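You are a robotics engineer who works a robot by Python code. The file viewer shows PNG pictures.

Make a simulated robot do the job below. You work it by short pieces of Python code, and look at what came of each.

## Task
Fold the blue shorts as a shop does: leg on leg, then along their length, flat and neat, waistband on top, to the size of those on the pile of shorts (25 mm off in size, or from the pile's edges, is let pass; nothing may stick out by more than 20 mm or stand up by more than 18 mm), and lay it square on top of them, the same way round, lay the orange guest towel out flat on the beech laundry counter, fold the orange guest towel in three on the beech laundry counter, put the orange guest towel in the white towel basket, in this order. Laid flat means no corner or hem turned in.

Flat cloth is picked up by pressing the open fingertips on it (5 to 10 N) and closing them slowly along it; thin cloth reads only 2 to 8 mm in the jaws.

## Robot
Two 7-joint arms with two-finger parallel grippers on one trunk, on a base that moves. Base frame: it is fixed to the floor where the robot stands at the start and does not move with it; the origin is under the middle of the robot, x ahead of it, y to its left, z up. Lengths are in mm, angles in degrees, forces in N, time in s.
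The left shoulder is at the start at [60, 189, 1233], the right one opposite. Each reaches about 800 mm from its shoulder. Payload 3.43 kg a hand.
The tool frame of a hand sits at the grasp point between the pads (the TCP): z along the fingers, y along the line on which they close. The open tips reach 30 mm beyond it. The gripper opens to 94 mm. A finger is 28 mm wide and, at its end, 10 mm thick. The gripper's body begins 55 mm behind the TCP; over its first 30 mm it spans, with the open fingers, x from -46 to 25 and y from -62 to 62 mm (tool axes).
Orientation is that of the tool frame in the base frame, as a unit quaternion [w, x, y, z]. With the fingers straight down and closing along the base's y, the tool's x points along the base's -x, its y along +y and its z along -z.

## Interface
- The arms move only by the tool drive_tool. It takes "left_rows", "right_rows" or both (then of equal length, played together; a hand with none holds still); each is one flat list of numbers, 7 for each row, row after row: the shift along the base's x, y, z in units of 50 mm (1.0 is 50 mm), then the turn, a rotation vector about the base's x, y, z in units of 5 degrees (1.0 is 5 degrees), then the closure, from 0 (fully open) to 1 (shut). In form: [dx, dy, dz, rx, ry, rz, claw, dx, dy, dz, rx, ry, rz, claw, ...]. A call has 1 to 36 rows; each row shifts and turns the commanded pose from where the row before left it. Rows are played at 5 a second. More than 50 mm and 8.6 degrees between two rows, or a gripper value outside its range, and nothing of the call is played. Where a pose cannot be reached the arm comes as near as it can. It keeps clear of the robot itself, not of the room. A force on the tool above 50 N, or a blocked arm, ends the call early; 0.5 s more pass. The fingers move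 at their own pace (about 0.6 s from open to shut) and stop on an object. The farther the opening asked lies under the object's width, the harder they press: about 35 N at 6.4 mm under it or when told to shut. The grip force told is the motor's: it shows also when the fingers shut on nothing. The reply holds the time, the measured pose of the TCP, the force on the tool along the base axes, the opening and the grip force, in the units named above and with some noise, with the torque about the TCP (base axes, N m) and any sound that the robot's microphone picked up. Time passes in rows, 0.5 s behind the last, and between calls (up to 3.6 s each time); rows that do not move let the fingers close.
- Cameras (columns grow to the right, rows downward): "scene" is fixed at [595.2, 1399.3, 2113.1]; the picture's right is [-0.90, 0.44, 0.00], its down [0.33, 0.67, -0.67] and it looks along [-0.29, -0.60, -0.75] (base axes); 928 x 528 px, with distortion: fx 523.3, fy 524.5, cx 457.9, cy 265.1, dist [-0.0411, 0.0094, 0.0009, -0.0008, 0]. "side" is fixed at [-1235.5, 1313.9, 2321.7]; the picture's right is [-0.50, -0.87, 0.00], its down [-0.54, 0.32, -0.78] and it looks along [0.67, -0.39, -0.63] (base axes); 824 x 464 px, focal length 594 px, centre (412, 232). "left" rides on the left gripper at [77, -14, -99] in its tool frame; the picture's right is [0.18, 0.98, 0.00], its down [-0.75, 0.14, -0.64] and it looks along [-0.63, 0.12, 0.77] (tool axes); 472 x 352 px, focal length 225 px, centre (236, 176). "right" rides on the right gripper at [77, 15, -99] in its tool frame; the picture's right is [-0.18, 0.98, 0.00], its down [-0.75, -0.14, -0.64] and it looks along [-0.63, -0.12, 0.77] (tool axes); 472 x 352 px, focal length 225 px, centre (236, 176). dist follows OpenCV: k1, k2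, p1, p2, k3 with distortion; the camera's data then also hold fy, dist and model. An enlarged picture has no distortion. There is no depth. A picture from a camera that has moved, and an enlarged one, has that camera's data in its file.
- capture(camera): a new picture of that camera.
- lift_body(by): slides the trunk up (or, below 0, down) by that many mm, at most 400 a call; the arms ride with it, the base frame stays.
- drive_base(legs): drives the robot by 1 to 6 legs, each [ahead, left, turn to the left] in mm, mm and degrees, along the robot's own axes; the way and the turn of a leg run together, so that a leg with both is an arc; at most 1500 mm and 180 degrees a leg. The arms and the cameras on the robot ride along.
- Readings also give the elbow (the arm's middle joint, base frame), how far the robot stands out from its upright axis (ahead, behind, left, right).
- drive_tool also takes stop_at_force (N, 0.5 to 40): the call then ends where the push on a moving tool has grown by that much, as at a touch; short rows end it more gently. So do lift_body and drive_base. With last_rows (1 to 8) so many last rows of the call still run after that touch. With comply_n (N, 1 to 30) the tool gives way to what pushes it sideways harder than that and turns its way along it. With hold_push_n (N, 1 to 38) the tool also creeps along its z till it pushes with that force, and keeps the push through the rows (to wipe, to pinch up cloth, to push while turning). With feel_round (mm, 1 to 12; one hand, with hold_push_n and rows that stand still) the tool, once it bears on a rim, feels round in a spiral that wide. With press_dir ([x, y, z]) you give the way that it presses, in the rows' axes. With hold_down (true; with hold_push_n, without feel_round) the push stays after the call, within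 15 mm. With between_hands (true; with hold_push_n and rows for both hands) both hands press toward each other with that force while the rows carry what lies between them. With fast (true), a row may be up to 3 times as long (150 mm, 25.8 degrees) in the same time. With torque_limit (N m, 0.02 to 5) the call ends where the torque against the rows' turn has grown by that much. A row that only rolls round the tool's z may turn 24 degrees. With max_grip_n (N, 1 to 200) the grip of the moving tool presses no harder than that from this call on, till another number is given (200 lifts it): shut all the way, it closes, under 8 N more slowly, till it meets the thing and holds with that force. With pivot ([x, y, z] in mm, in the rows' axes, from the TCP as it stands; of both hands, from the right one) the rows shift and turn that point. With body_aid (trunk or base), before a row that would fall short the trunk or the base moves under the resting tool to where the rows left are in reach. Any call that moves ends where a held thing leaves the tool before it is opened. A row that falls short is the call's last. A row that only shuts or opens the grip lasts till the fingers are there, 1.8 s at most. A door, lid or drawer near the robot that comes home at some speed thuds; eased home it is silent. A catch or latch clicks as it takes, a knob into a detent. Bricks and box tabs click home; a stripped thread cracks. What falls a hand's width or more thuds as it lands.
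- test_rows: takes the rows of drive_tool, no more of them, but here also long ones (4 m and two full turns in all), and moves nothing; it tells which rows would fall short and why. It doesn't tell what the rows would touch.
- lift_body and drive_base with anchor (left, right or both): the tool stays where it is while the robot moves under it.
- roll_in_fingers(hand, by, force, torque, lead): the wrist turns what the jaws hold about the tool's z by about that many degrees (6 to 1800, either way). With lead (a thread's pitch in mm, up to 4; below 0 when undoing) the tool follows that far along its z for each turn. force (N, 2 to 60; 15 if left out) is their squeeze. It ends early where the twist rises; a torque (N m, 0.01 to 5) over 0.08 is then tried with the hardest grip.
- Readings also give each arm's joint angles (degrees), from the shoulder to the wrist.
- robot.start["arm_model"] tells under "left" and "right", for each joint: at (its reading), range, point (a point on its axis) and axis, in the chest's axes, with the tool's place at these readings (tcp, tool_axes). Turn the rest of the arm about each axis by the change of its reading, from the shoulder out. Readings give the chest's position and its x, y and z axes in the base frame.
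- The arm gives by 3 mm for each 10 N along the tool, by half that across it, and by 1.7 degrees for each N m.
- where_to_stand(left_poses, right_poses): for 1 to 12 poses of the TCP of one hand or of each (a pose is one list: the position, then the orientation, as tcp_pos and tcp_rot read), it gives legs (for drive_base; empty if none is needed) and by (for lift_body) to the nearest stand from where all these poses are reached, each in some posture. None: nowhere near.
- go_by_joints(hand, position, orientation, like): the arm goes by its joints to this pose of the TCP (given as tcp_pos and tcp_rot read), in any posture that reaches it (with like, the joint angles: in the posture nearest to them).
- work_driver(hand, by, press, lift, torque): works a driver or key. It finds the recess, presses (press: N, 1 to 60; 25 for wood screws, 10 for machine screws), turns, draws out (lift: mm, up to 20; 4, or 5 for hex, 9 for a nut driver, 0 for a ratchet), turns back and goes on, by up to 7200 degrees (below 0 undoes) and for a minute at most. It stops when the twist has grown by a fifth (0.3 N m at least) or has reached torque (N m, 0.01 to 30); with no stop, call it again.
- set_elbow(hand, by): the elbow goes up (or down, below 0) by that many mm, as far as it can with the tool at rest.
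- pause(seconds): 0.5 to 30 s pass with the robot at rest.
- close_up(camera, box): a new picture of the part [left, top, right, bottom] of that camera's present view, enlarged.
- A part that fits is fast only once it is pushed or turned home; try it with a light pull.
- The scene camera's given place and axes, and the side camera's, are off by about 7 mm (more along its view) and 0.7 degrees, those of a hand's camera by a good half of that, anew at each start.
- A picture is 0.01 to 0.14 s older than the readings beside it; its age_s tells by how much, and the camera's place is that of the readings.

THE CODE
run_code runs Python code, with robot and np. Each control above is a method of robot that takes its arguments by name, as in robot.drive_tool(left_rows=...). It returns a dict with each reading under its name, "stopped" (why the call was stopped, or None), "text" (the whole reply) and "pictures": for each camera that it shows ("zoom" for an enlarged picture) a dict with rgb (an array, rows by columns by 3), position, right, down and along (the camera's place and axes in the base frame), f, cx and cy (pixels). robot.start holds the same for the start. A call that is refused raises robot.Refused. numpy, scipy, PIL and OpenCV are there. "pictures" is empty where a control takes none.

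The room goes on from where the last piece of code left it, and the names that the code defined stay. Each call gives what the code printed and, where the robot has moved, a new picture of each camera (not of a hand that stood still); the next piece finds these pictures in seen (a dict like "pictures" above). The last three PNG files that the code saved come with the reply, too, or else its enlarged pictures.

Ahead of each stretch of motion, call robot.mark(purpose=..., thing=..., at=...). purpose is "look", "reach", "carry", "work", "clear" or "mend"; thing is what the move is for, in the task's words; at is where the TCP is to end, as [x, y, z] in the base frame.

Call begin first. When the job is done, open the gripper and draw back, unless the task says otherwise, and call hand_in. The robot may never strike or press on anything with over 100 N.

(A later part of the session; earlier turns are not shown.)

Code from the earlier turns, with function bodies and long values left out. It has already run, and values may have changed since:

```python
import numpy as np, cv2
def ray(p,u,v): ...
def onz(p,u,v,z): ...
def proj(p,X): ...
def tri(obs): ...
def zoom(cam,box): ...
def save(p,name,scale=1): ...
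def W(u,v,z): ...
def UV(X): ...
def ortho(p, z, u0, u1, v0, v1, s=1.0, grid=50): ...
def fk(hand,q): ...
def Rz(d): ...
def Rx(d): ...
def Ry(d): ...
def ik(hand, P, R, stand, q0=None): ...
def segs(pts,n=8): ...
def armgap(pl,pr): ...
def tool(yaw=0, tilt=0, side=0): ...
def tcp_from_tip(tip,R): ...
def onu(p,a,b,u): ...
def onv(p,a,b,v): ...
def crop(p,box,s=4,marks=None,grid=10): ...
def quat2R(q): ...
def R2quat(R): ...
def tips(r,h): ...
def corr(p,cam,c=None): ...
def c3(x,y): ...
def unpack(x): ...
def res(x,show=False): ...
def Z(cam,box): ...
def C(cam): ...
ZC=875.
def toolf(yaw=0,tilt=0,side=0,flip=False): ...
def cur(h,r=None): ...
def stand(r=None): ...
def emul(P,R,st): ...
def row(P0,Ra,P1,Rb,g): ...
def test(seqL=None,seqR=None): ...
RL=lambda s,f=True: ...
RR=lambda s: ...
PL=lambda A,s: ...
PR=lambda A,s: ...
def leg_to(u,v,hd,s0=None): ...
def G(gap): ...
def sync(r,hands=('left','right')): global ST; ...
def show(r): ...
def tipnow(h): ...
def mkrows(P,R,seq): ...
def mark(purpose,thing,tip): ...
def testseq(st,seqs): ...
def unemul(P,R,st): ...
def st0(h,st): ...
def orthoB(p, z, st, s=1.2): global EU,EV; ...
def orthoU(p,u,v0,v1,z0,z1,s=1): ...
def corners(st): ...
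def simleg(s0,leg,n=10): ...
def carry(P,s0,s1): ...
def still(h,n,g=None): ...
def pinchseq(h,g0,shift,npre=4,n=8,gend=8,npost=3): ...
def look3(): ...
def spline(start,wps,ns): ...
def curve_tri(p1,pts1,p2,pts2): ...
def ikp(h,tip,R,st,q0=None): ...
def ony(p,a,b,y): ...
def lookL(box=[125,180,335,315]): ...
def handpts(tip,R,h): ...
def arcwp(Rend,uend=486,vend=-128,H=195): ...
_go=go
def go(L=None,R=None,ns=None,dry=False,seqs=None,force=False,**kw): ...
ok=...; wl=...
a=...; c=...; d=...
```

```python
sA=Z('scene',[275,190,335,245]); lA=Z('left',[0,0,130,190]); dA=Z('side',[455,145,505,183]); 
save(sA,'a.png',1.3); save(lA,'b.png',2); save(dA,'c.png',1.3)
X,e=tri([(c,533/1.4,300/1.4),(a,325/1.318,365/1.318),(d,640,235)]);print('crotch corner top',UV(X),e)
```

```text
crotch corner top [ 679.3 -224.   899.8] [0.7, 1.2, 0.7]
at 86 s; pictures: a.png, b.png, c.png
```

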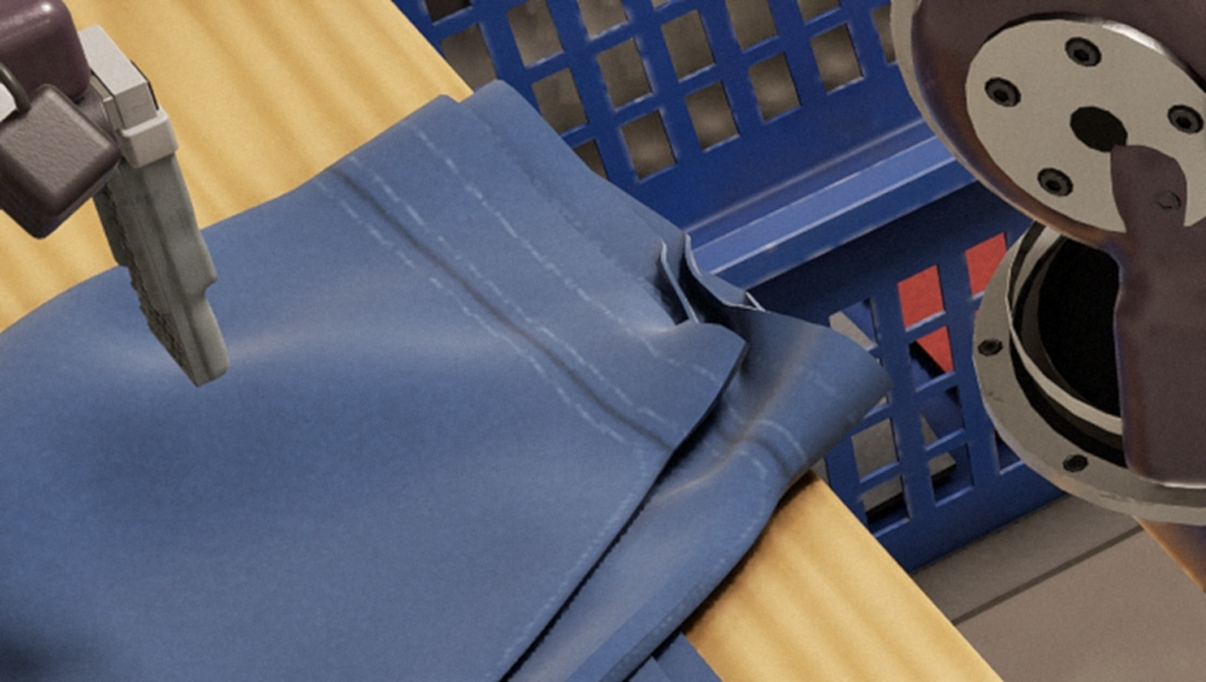

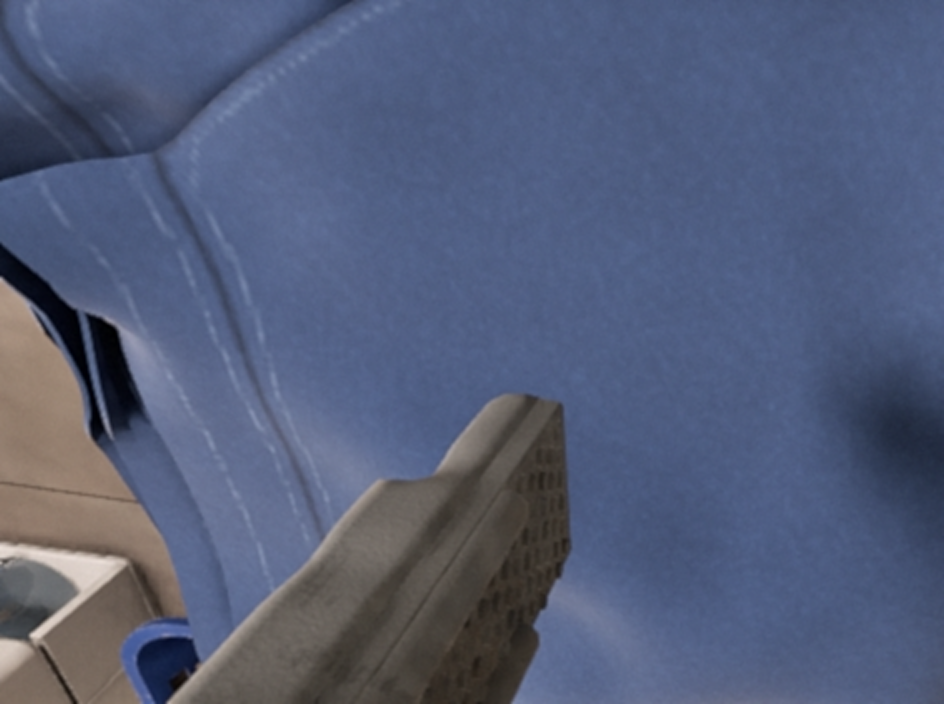

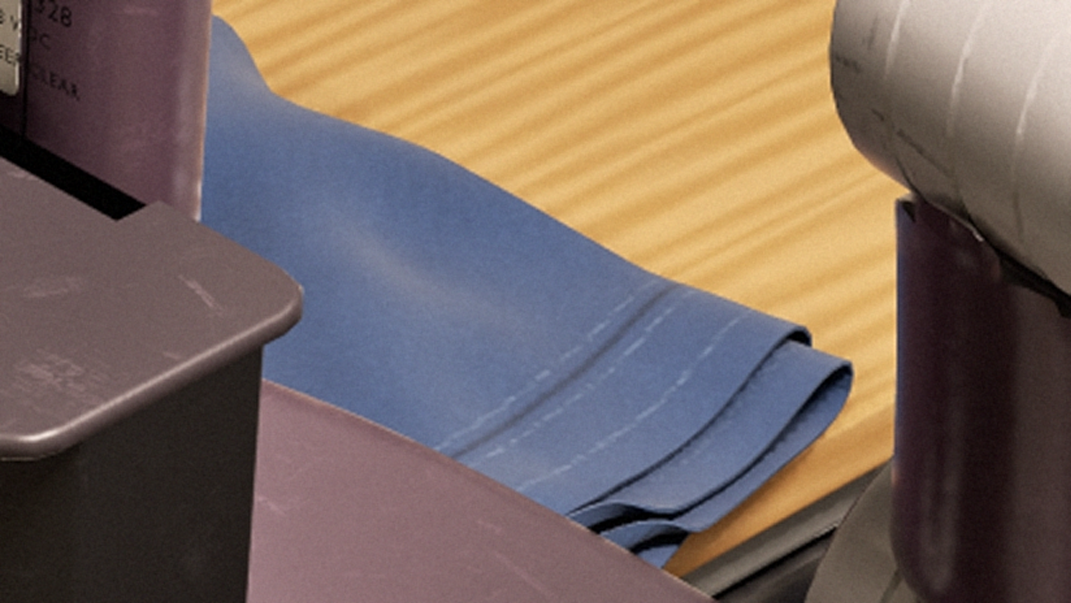

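```python
RS=tool(-60,0,2)
mark('work','blue shorts',(510,-48,ZC+40))
r=go([((540,-74,945),tool(-66,0,1),0),((519,-72,905),RS,0)],None,[4,3])
r=go([((519,-72,878),RS,0)],None,[3],stop_at_force=3)
a,c,d=lookL([215,185,345,290])
```

```text
left rows 7 max step 31 mm 6.0 deg
t 87.5 stopped: None stand [ 231.5  261.1  -90.2 1190.4]
  left tip [517.4 -72.3 904.7] z [0.03, 0.02, -1.0] y [0.86, 0.5, 0.03] gap 94.0 F [ 0.1 -0.2  0.1] q [19.0, 24.0, 29.0, 118.0, -12.0, 9.0, 24.0]
  right tip [  -0.5  -90.5 1110.1] z [-0.0, 0.0, -1.0] y [1.0, -0.0, -0.0] gap 94.0 F [-0.2  0.   0.1] q [8.0, -6.0, 23.0, 113.0, -0.0, 50.0, -8.0]
   left joints allow a turn about the tool's z of: [210.0, -150.0] | stops so far: 1
left rows 3 max step 11 mm 0.1 deg
t 89.2 stopped: stopped in row 3 (left hand): the force on the tool changed by as much as was asked; the commanded pose now lies on the row's line, as far along as the tool got stand [ 231.5  261.   -90.2 1190.4]
  left tip [518.5 -71.4 884.5] z [0.03, 0.02, -1.0] y [0.87, 0.5, 0.03] gap 94.0 F [-0.6 -0.2  3.1] q [19.0, 27.0, 32.0, 115.0, -16.0, 7.0, 27.0]
  right tip [  -0.7  -90.5 1110. ] z [-0.0, 0.0, -1.0] y [1.0, -0.0, -0.0] gap 94.0 F [-0.1  0.   0.2] q [8.0, -6.0, 23.0, 113.0, -0.0, 50.0, -8.0]
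   left joints allow a turn about the tool's z of: [260.0, -150.0] | stops so far: 1 | stopped in row 3 (left hand): the force on the tool changed by as much as was asked; the commanded pose now lies on the row's line, as far along as the tool got
at 89 s; pictures: scene, left, side, b.png, c.png
```

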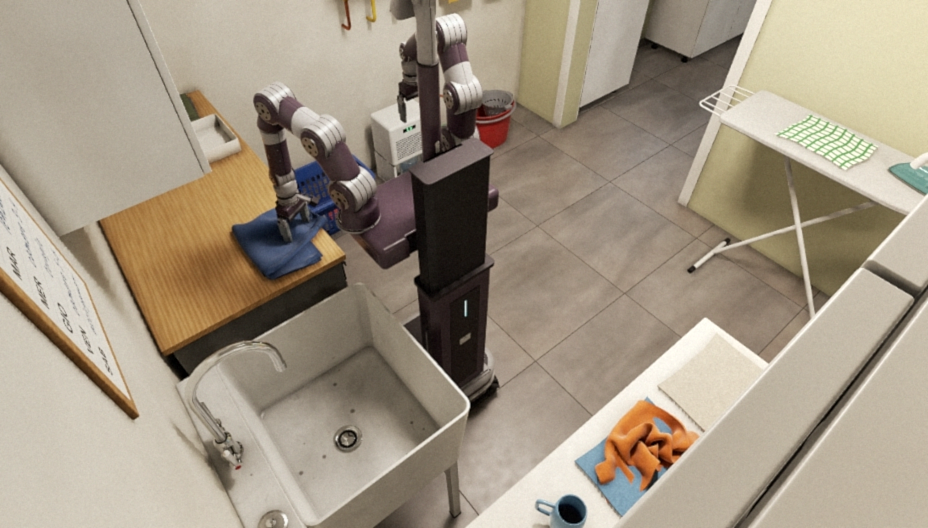

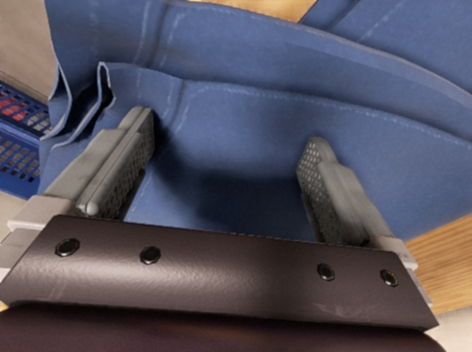

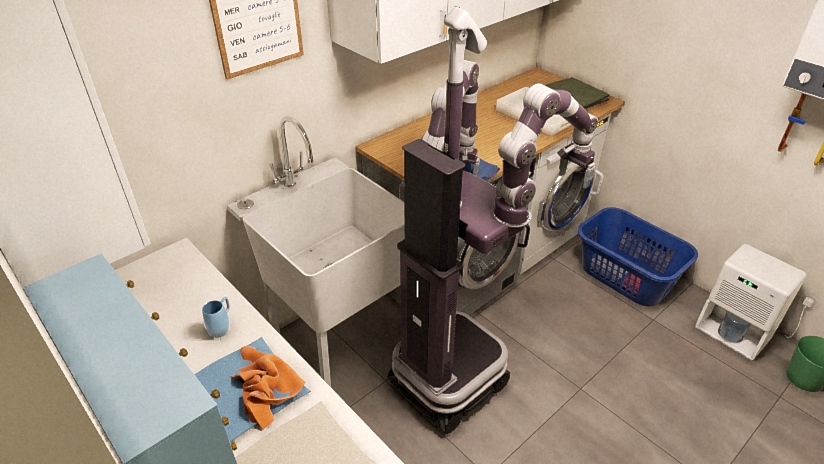

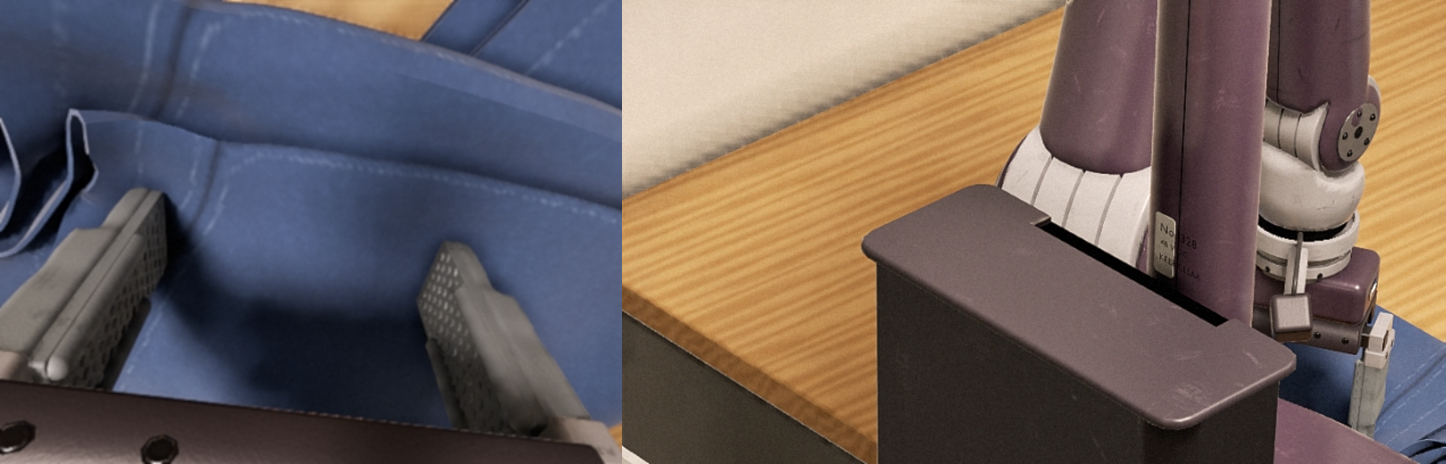

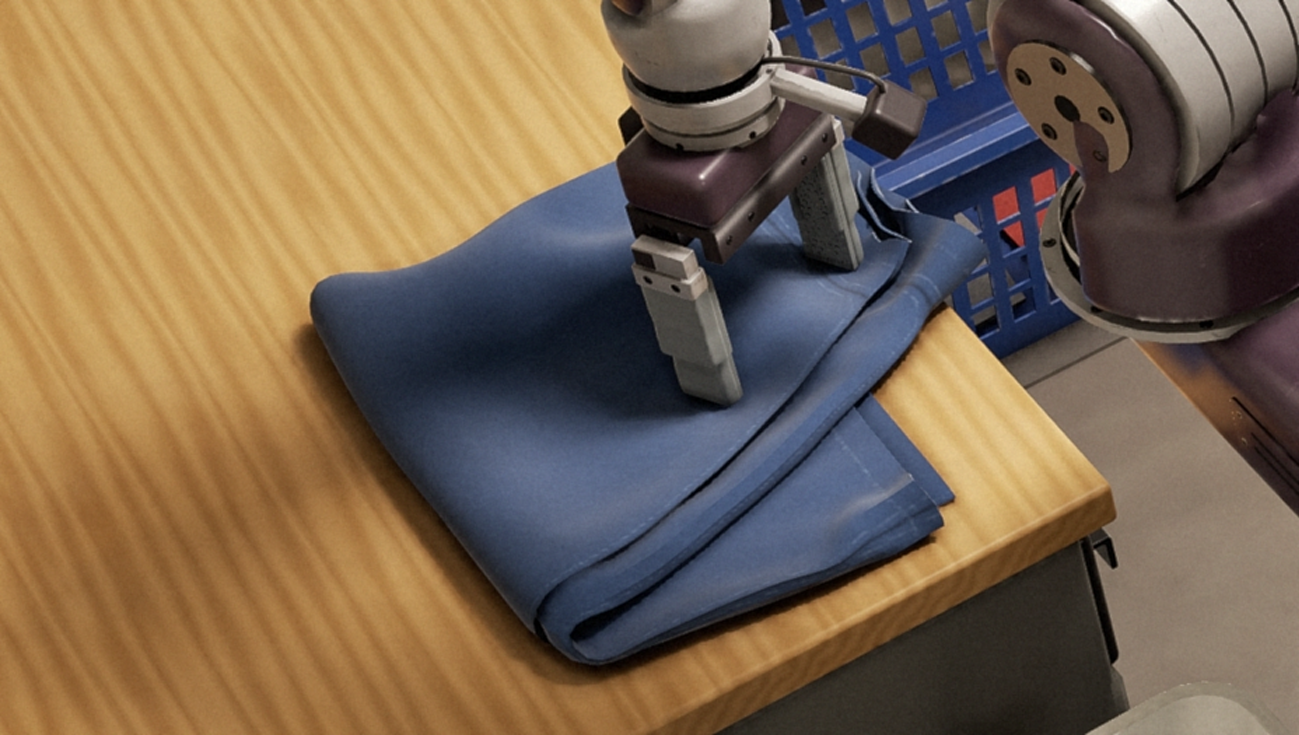

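```python
P,R,g=tipnow('left')
r=go([(P+[-7,24,0],R,0)],None,[6],hold_push_n=3,press_dir=[0,0,-1])
a,c,d=lookL([215,185,345,290])
save(ortho(c,890,400,740,-260,120,2.2,grid=20),'a.png')
```

```text
left rows 6 max step 5 mm 0.0 deg
t 90.7 stopped: None stand [ 231.5  261.1  -90.2 1190.4]
  left tip [511.7 -48.7 884.5] z [0.03, 0.02, -1.0] y [0.87, 0.5, 0.03] gap 94.0 F [ 1.3 -1.4  2.4] q [19.0, 20.0, 41.0, 115.0, -23.0, 5.0, 33.0]
  right tip [  -0.5  -90.5 1110.1] z [-0.0, 0.0, -1.0] y [1.0, -0.0, -0.0] gap 94.0 F [-0.2  0.   0.1] q [8.0, -6.0, 23.0, 113.0, -0.0, 50.0, -8.0]
   left joints allow a turn about the tool's z of: [330.0, -150.0] | stops so far: 1
at 91 s; pictures: scene, left, side, b.png, c.png, a.png
```

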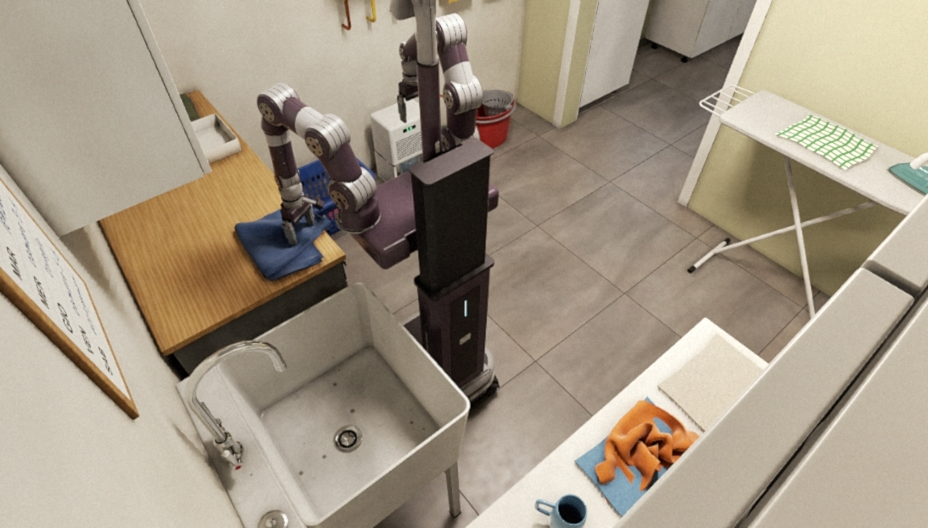

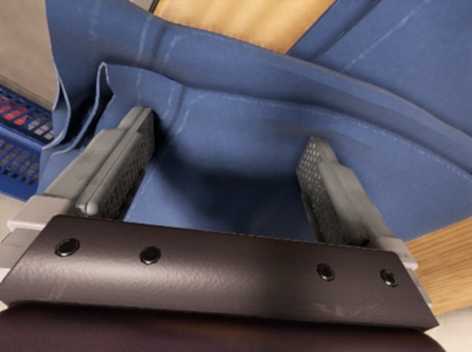

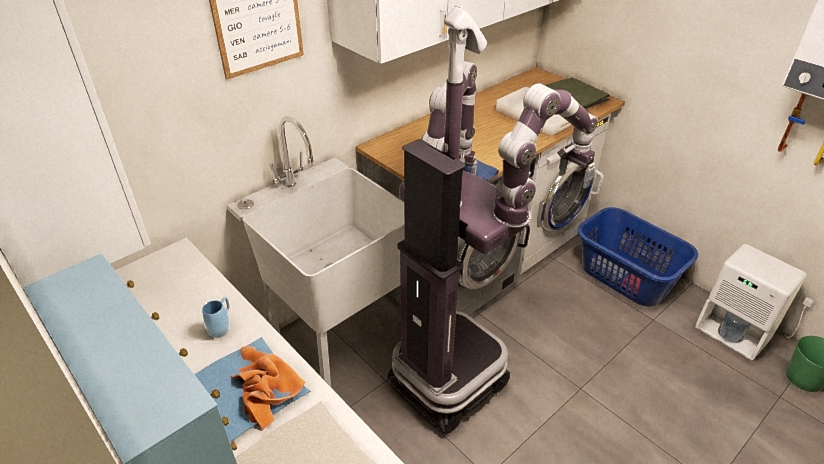

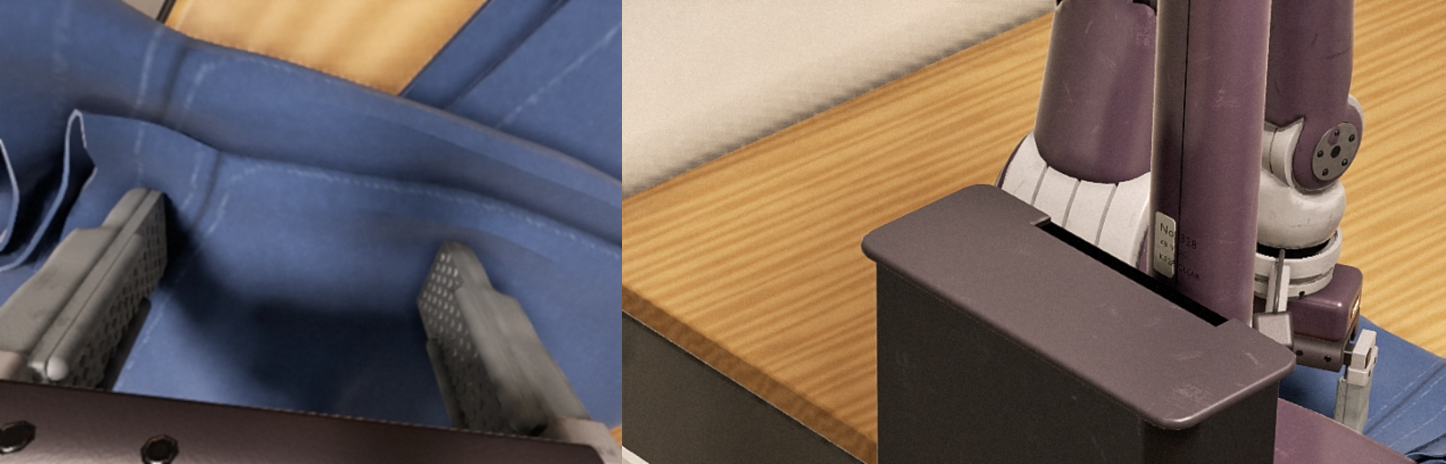

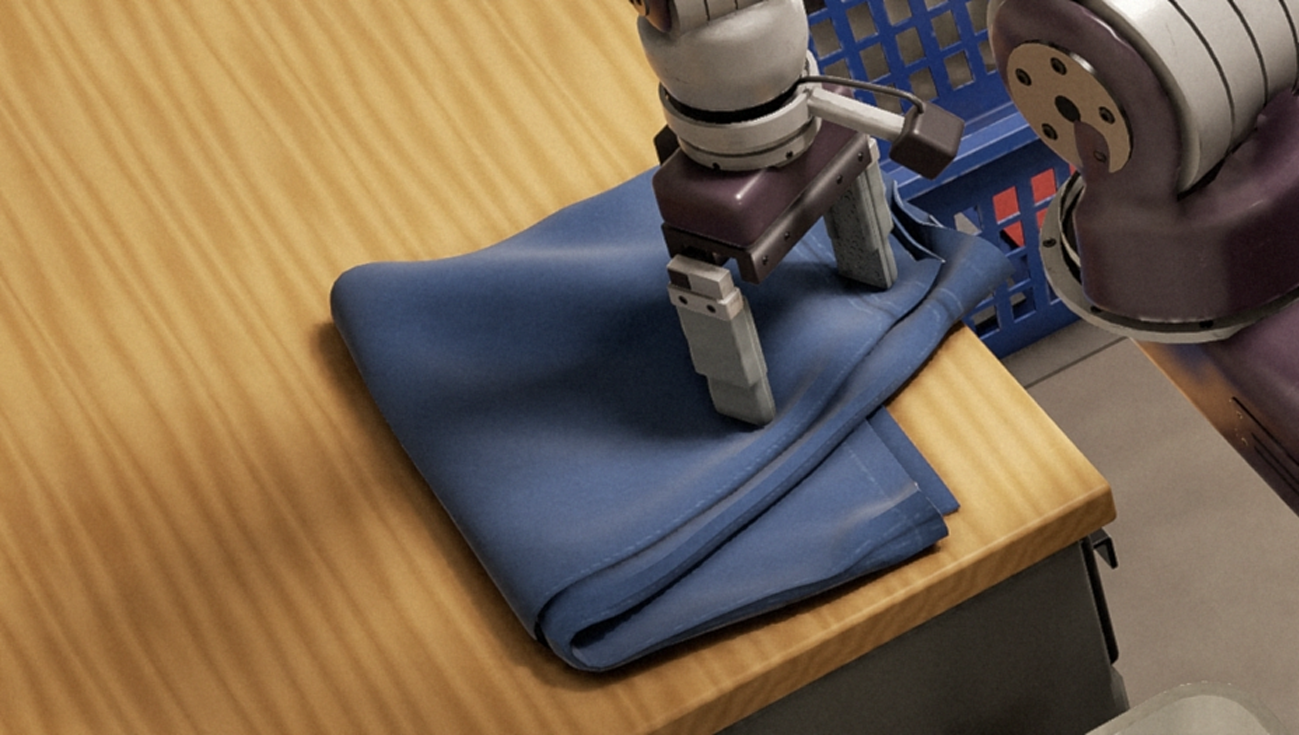

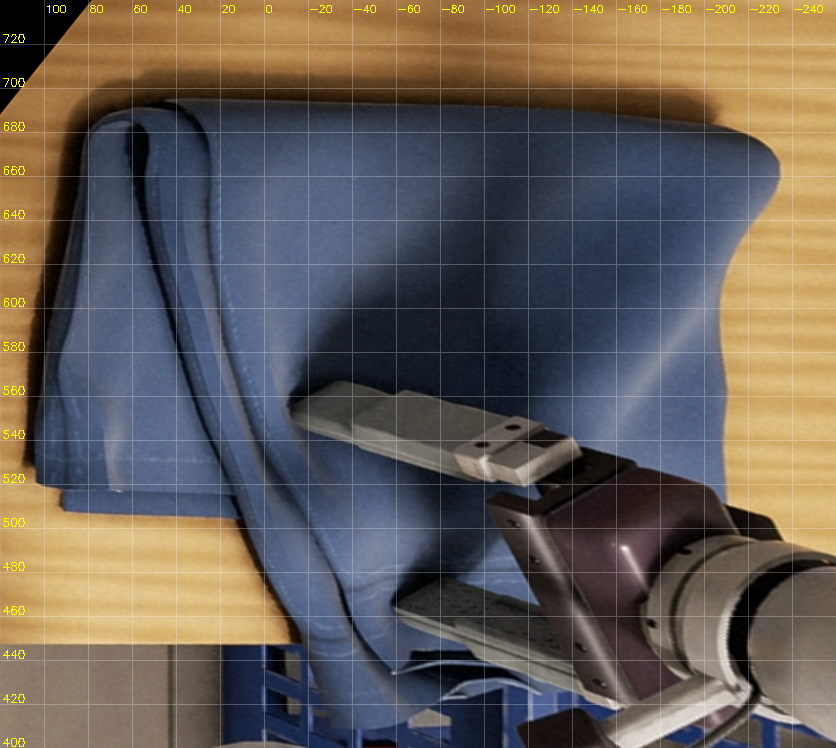

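```python
mark('clear','blue shorts',(540,-90,1040))
r=go([((515,-52,925),tool(-60,3,1),0),((545,-100,1010),tool(-50,8,0),G(60))],None,[2,4])
a,c,d=lookL([215,185,345,290])
sG=(-170,-200,0,1190); sP=(187,-530,-75,1250)
qh=[0,40,30,80,0,-50,90]
def chk(nm,st,A,RA,B,RB,ql=qh,qr=qh):
    e1,q1,p1=ikp('left',A,RA,st,ql); e2,q2,p2=ikp('right',B,RB,st,qr)
    print(nm,'err %.0f %.0f gap %.0f'%(e1,e2,armgap(p1,p2)),q1.round(),q2.round(),'Lwrist',p1[5].round(),'Lelbow',p1[3].round()); return q1,q2
chk('clamp',sG,(440,-60,885),tool(90,18,-85),(440,-190,885),tool(90,35,-85))
chk('hang',sG,(560,-60,1390),tool(90,18,-70),(560,-190,1390),tool(90,35,-70))
for zt in (1190,1280):
    sP=(187,-530,-75,zt)
    chk('touch',sP,(685,-1075,1375),tool(-4,18,-65),(555,-1066,1375),tool(-4,35,-65))
    chk('apex',sP,(678,-1185,1190),tool(-4,18,-70),(548,-1176,1190),tool(-4,35,-70))
    chk('end',sP,(695,-975,925),tool(-4,18,-32),(565,-966,925),tool(-4,35,-32))
```

```text
left rows 6 max step 30 mm 2.8 deg
t 92.7 stopped: None stand [ 231.5  261.1  -90.2 1190.4]
  left tip [ 544.7  -98.9 1009.4] z [0.1, -0.11, -0.99] y [0.76, 0.64, 0.01] gap 60.1 F [0.2 0.5 0.1] q [21.0, 10.0, 19.0, 123.0, -9.0, 20.0, 27.0]
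  right tip [  -0.5  -90.4 1110.2] z [-0.0, 0.0, -1.0] y [1.0, -0.0, -0.0] gap 94.0 F [-0.1 -0.2  0.2] q [8.0, -6.0, 23.0, 113.0, -0.0, 50.0, -8.0]
   left joints allow a turn about the tool's z of: [200.0, -140.0] | stops so far: 1
clamp err 0 0 gap 42 [-20.  75.  24.  79.  39. -84.  87.] [-10.  77.  23.  76. -25. -81. -85.] Lwrist [ 217. -133.  904.] Lelbow [ 175. -117. 1173.]
hang err 0 0 gap 42 [-15.  28.  14.  46. 123. -39. -34.] [  -7.   33.   12.   41. -124.  -35.   42.] Lwrist [ 350. -133. 1466.] Lelbow [  89.  -64. 1425.]
touch err 0 0 gap 43 [21. 10. 20. 67. 47. 26. 29.] [-44.  29.  14.  47. -49.  32. -21.] Lwrist [ 627. -868. 1469.] Lelbow [ 466. -648. 1467.]
apex err 0 0 gap 43 [ 14.  36.  20.  66. -46. -18. 124.] [ -34.   48.   15.   51.   65.  -17. -137.] Lwrist [ 620. -970. 1266.] Lelbow [ 502. -752. 1380.]
end err 0 0 gap 43 [ 23.  39.  27.  91. -27. -14.  82.] [-47.  54.  21.  71.  42. -14. -79.] Lwrist [ 631. -852. 1115.] Lelbow [ 544. -741. 1348.]
touch err 0 0 gap 43 [ 21.  11.  24.  80. -93. -19. 167.] [-44.  28.  18.  62. -80.  24.  13.] Lwrist [ 627. -868. 1469.] Lelbow [ 473. -657. 1548.]
apex err 0 0 gap 43 [ 14.  45.  20.  68. -29. -27. 106.] [ -34.   57.   16.   53.   42.  -24. -113.] Lwrist [ 620. -970. 1266.] Lelbow [ 515. -776. 1427.]
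end err 0 0 gap 43 [ 23.  55.  25.  84. -17. -21.  72.] [-47.  69.  19.  63.  32. -18. -68.] Lwrist [ 631. -852. 1115.] Lelbow [ 565. -768. 1366.]
at 93 s; pictures: scene, left, side, b.png, c.png
```

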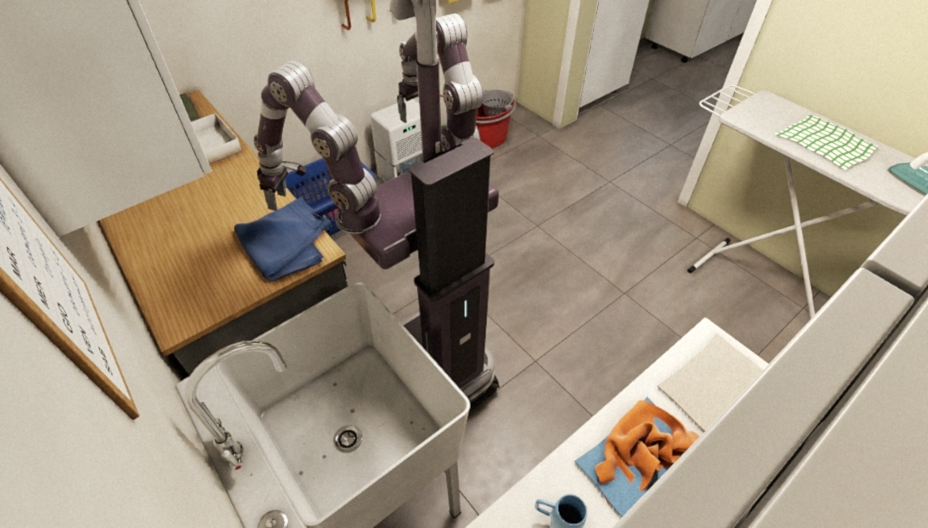

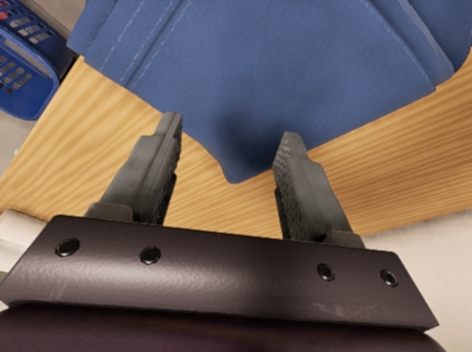

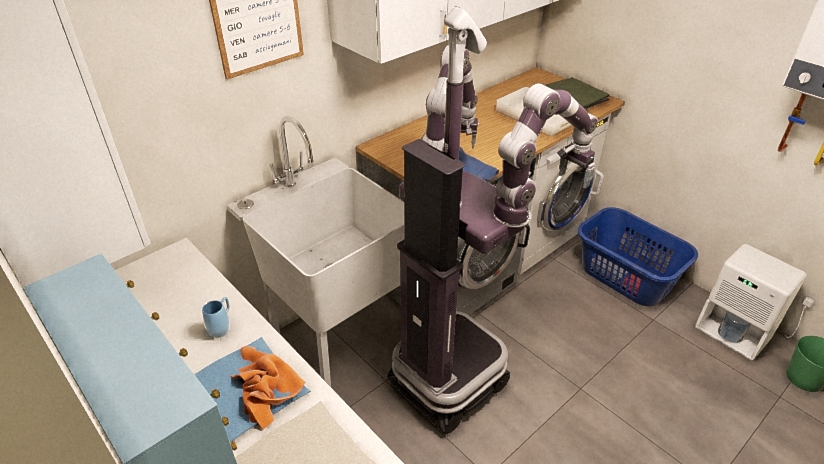

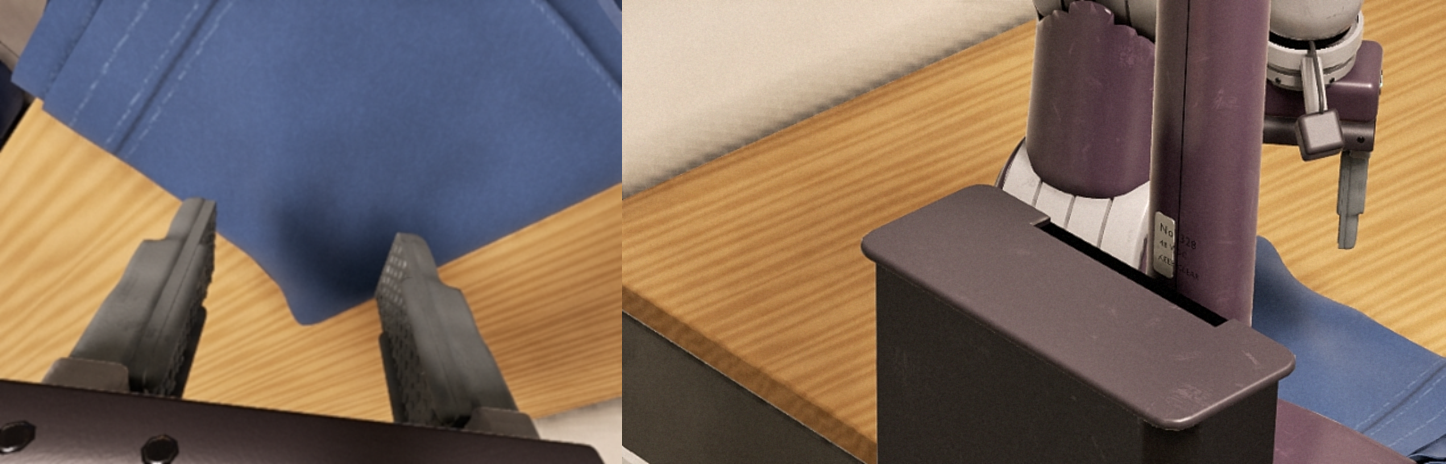

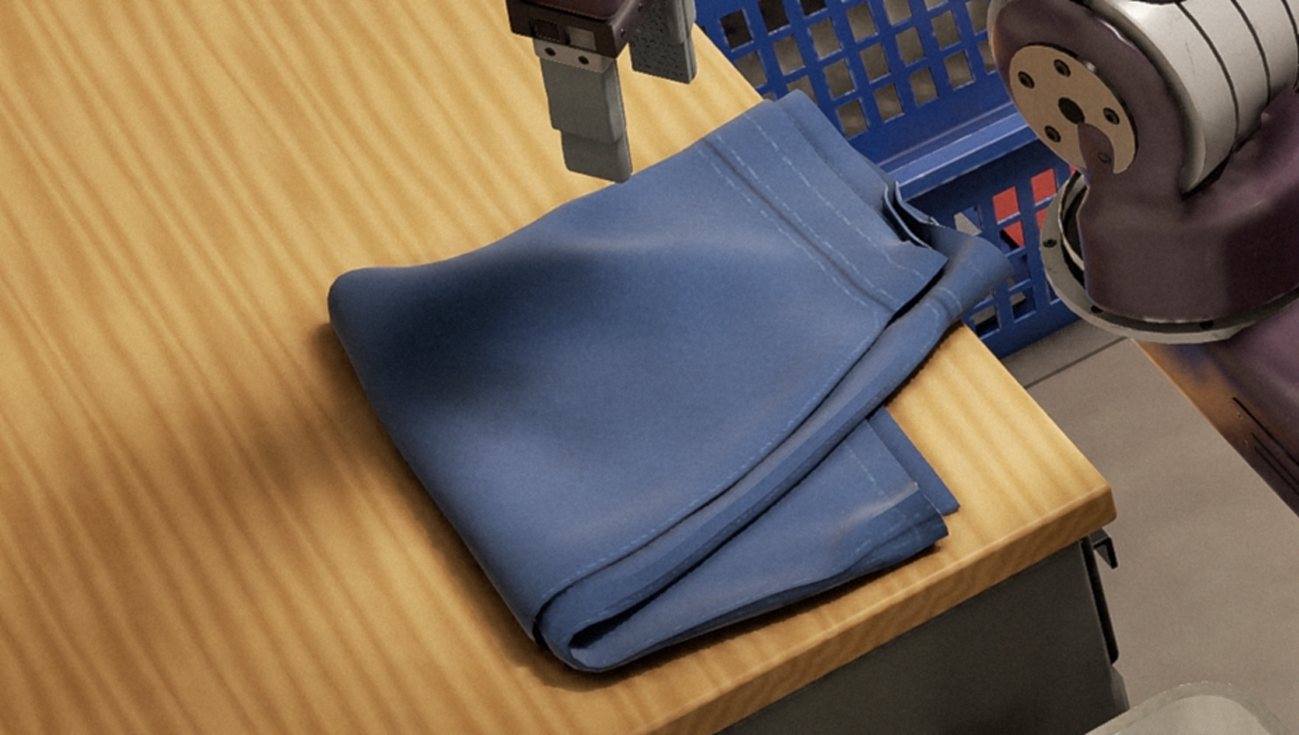

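```python
sG=(-170,-200,0,1190)
lg=leg_to(*sG[:3]); print(lg)
for s in simleg(stand(),lg,8): print(np.round(s),'max u',corners(s)[:,0].max().round(),'min u',corners(s)[:,0].min().round(),'L',carry(tipnow('left')[0],stand(),s).round(),'R',carry(tipnow('right')[0],stand(),s).round())
mark('reach','blue shorts',(440,-60,890))
r=robot.drive_base(legs=[lg]); sync(r); show(r)
sA=Z('scene',[265,185,345,255]); dA=Z('side',[455,140,515,200]); save(sA,'a.png',1.3); save(dA,'b.png',1.3)
```

```text
[48.00517234303504, -677.7095616522926, 90.2]
[231. 261. -90.] max u 435.0 min u 28.0 L [ 545.  -99. 1009.] R [  -0.  -90. 1110.]
[148. 247. -79.] max u 389.0 min u -94.0 L [ 525.  -45. 1009.] R [ -11. -143. 1110.]
[ 69. 217. -68.] max u 340.0 min u -203.0 L [ 496.    5. 1009.] R [ -11. -196. 1110.]
[ -3. 172. -56.] max u 288.0 min u -294.0 L [ 457.   47. 1009.] R [  -0. -249. 1110.]
[-65. 114. -45.] max u 234.0 min u -364.0 L [ 411.   82. 1009.] R [  20. -298. 1110.]
[-114.   45.  -34.] max u 182.0 min u -410.0 L [ 359.  106. 1009.] R [  50. -343. 1110.]
[-149.  -33.  -23.] max u 132.0 min u -430.0 L [ 303.  120. 1009.] R [  88. -381. 1110.]
[-168. -115.  -11.] max u 88.0 min u -423.0 L [ 246.  123. 1009.] R [ 133. -410. 1110.]
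[-170. -200.    0.] max u 50.0 min u -390.0 L [ 189.  114. 1009.] R [ 182. -431. 1110.]
t 97.1 stopped: None stand [-174.1 -203.    -0.5 1190.5]
  left tip [ 184.   111.4 1009. ] z [0.1, 0.09, -0.99] y [-0.64, 0.77, 0.01] gap 60.1 F [-0.2  0.   0.2] q [21.0, 10.0, 19.0, 123.0, -9.0, 20.0, 27.0]
  right tip [ 172.7 -433.8 1110.3] z [-0.0, -0.0, -1.0] y [0.01, 1.0, -0.0] gap 94.0 F [-0.  -0.2  0. ] q [8.0, -6.0, 23.0, 113.0, -0.0, 50.0, -8.0]
   stops so far: 1 | cut short: leg 1
at 97 s; pictures: scene, right, left, side, a.png, b.png
```

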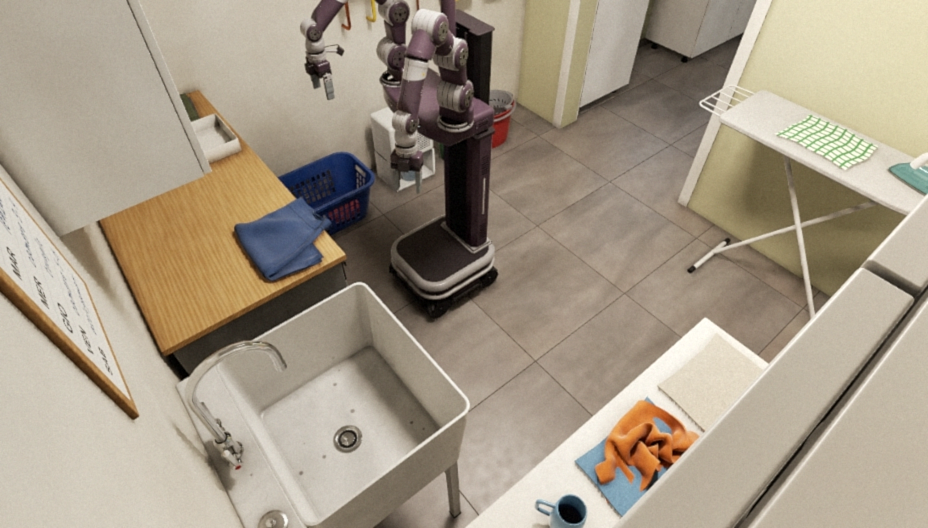

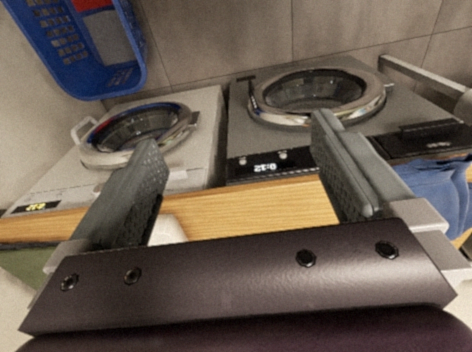

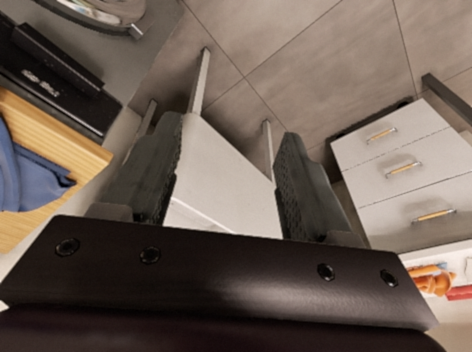

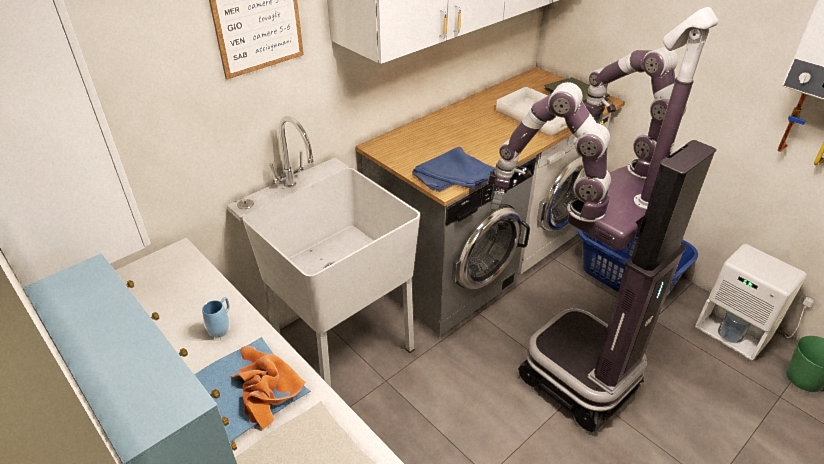

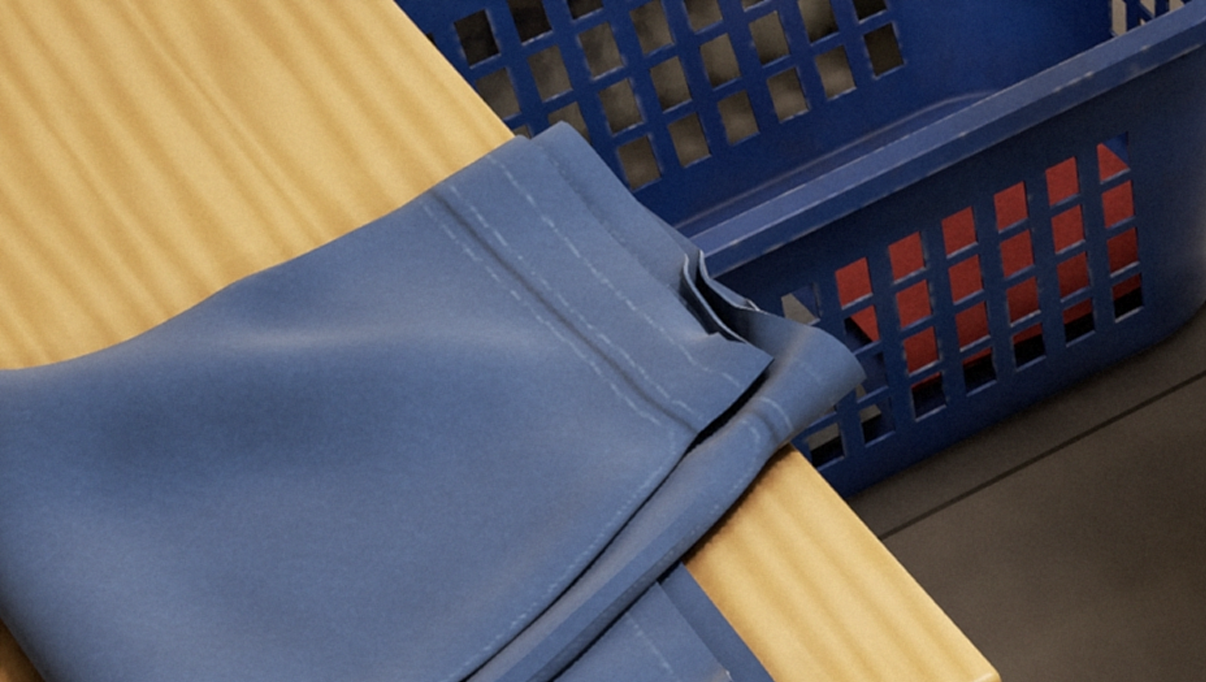

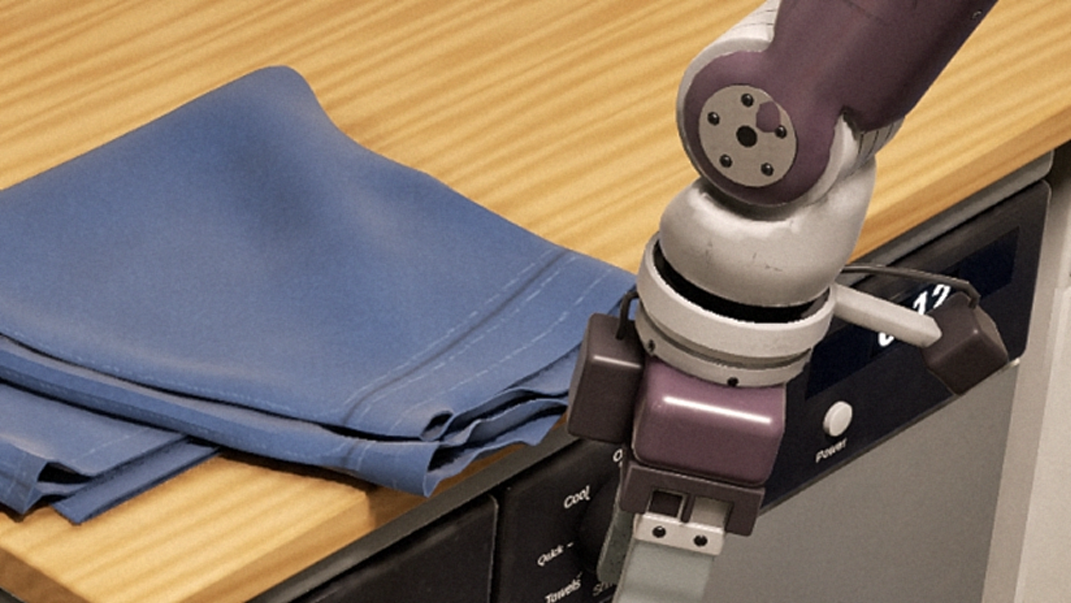

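```python
k=1.3
for n,a_,b_ in [('outer corner',(773,359),(418,438)),('inner corner',(866,375),(427,497)),('outer seam',(698,433),(342,424)),('inner seam',(780,443),(362,478)),('wave top',(697,250),(568,397)),('hem bottom corner',None,None)]:
    if a_: X,e=tri([(sA,a_[0]/k,a_[1]/k),(dA,b_[0]/k,b_[1]/k)]);print(n,UV(X),e)
dB=Z('side',[405,140,500,196]); save(dB,'a.png',1.5)
sB=Z('scene',[222,190,342,290]); save(ortho(sB,890,390,740,-260,120,2.2,grid=20),'b.png')
```

```text
outer corner [434.5 -49.4 897.3] [0.3, 0.3]
inner corner [410.2 -30.1 889.1] [0.6, 0.6]
outer seam [470.1 -40.9 889.8] [0.0, 0.0]
inner seam [446.7 -29.6 879.4] [0.0, 0.0]
wave top [ 423.2 -131.5  885.4] [1.0, 1.0]
at 97 s; pictures: a.png, b.png
```

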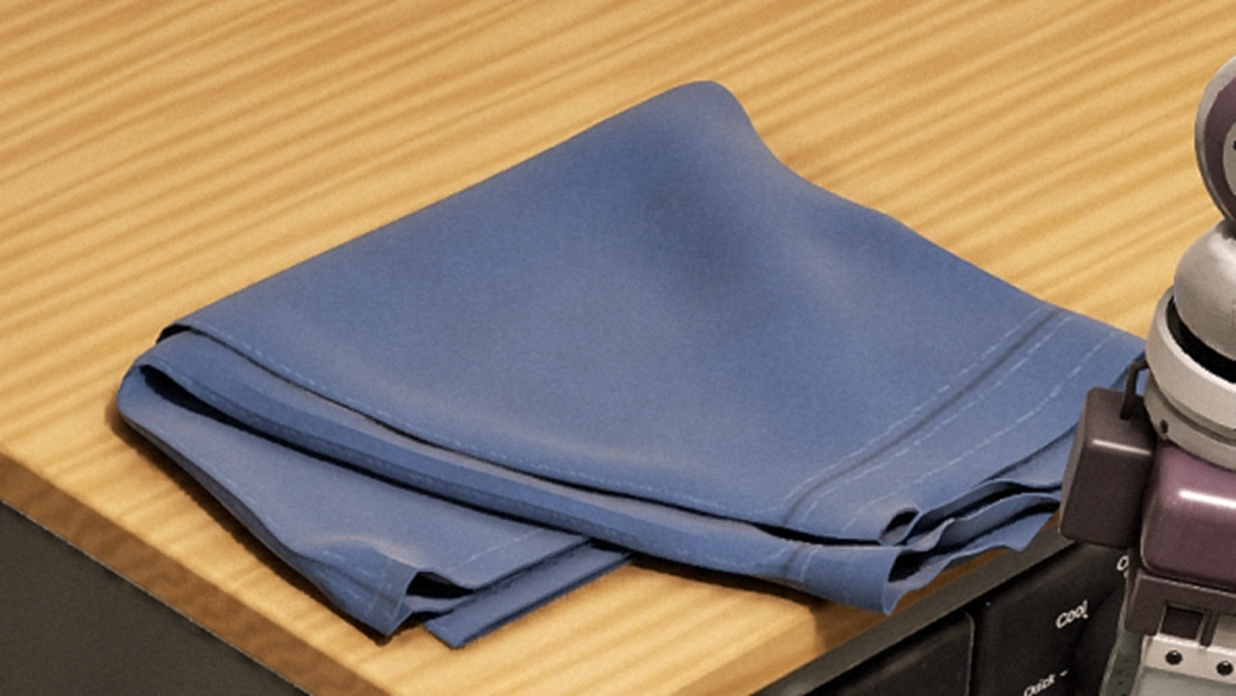

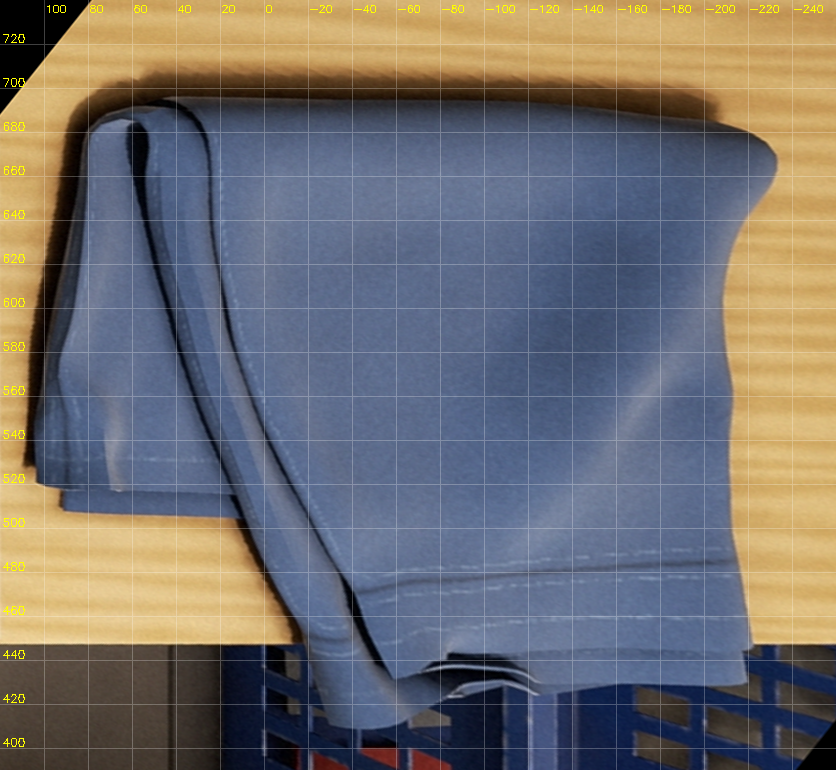

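```python
sH=(140,-203,0,1190)
mark('work','blue shorts',(597,-204,915))
r=robot.drive_base(legs=[leg_to(*sH[:3])]); sync(r); show(r)
RV=tool(88,0,0)
r=go([((570,-60,985),tool(72,4,0),G(85)),((597,-203,930),RV,0)],None,[6,5])
a,c,d=lookL([215,175,345,290])
```

```text
t 99.7 stopped: None stand [ 139.9 -204.3    0.3 1190.5]
  left tip [ 497.7  114.7 1009. ] z [0.1, 0.1, -0.99] y [-0.65, 0.76, 0.01] gap 60.1 F [-0.4 -0.   0. ] q [21.0, 10.0, 19.0, 123.0, -9.0, 20.0, 28.0]
  right tip [ 491.5 -430.4 1109.7] z [-0.0, -0.0, -1.0] y [-0.0, 1.0, -0.0] gap 94.0 F [ 0.2 -0.2 -0.1] q [8.0, -6.0, 23.0, 113.0, -0.0, 50.0, -8.0]
   stops so far: 1
left rows 11 max step 37 mm 5.3 deg
t 103.0 stopped: None stand [ 139.8 -204.3    0.3 1190.5]
  left tip [ 596.2 -202.7  930.8] z [-0.0, 0.0, -1.0] y [-1.0, 0.04, 0.0] gap 92.0 F [0.  0.  0.2] q [-26.0, 40.0, 18.0, 88.0, -0.0, 35.0, 114.0]
  right tip [ 490.5 -431.5 1110. ] z [-0.0, -0.0, -1.0] y [-0.0, 1.0, -0.0] gap 94.0 F [-0.1 -0.2  0.2] q [8.0, -6.0, 23.0, 113.0, -0.0, 50.0, -8.0]
   left joints allow a turn about the tool's z of: [280.0, -50.0] | stops so far: 1
at 103 s; pictures: scene, right, left, side, b.png, c.png
```

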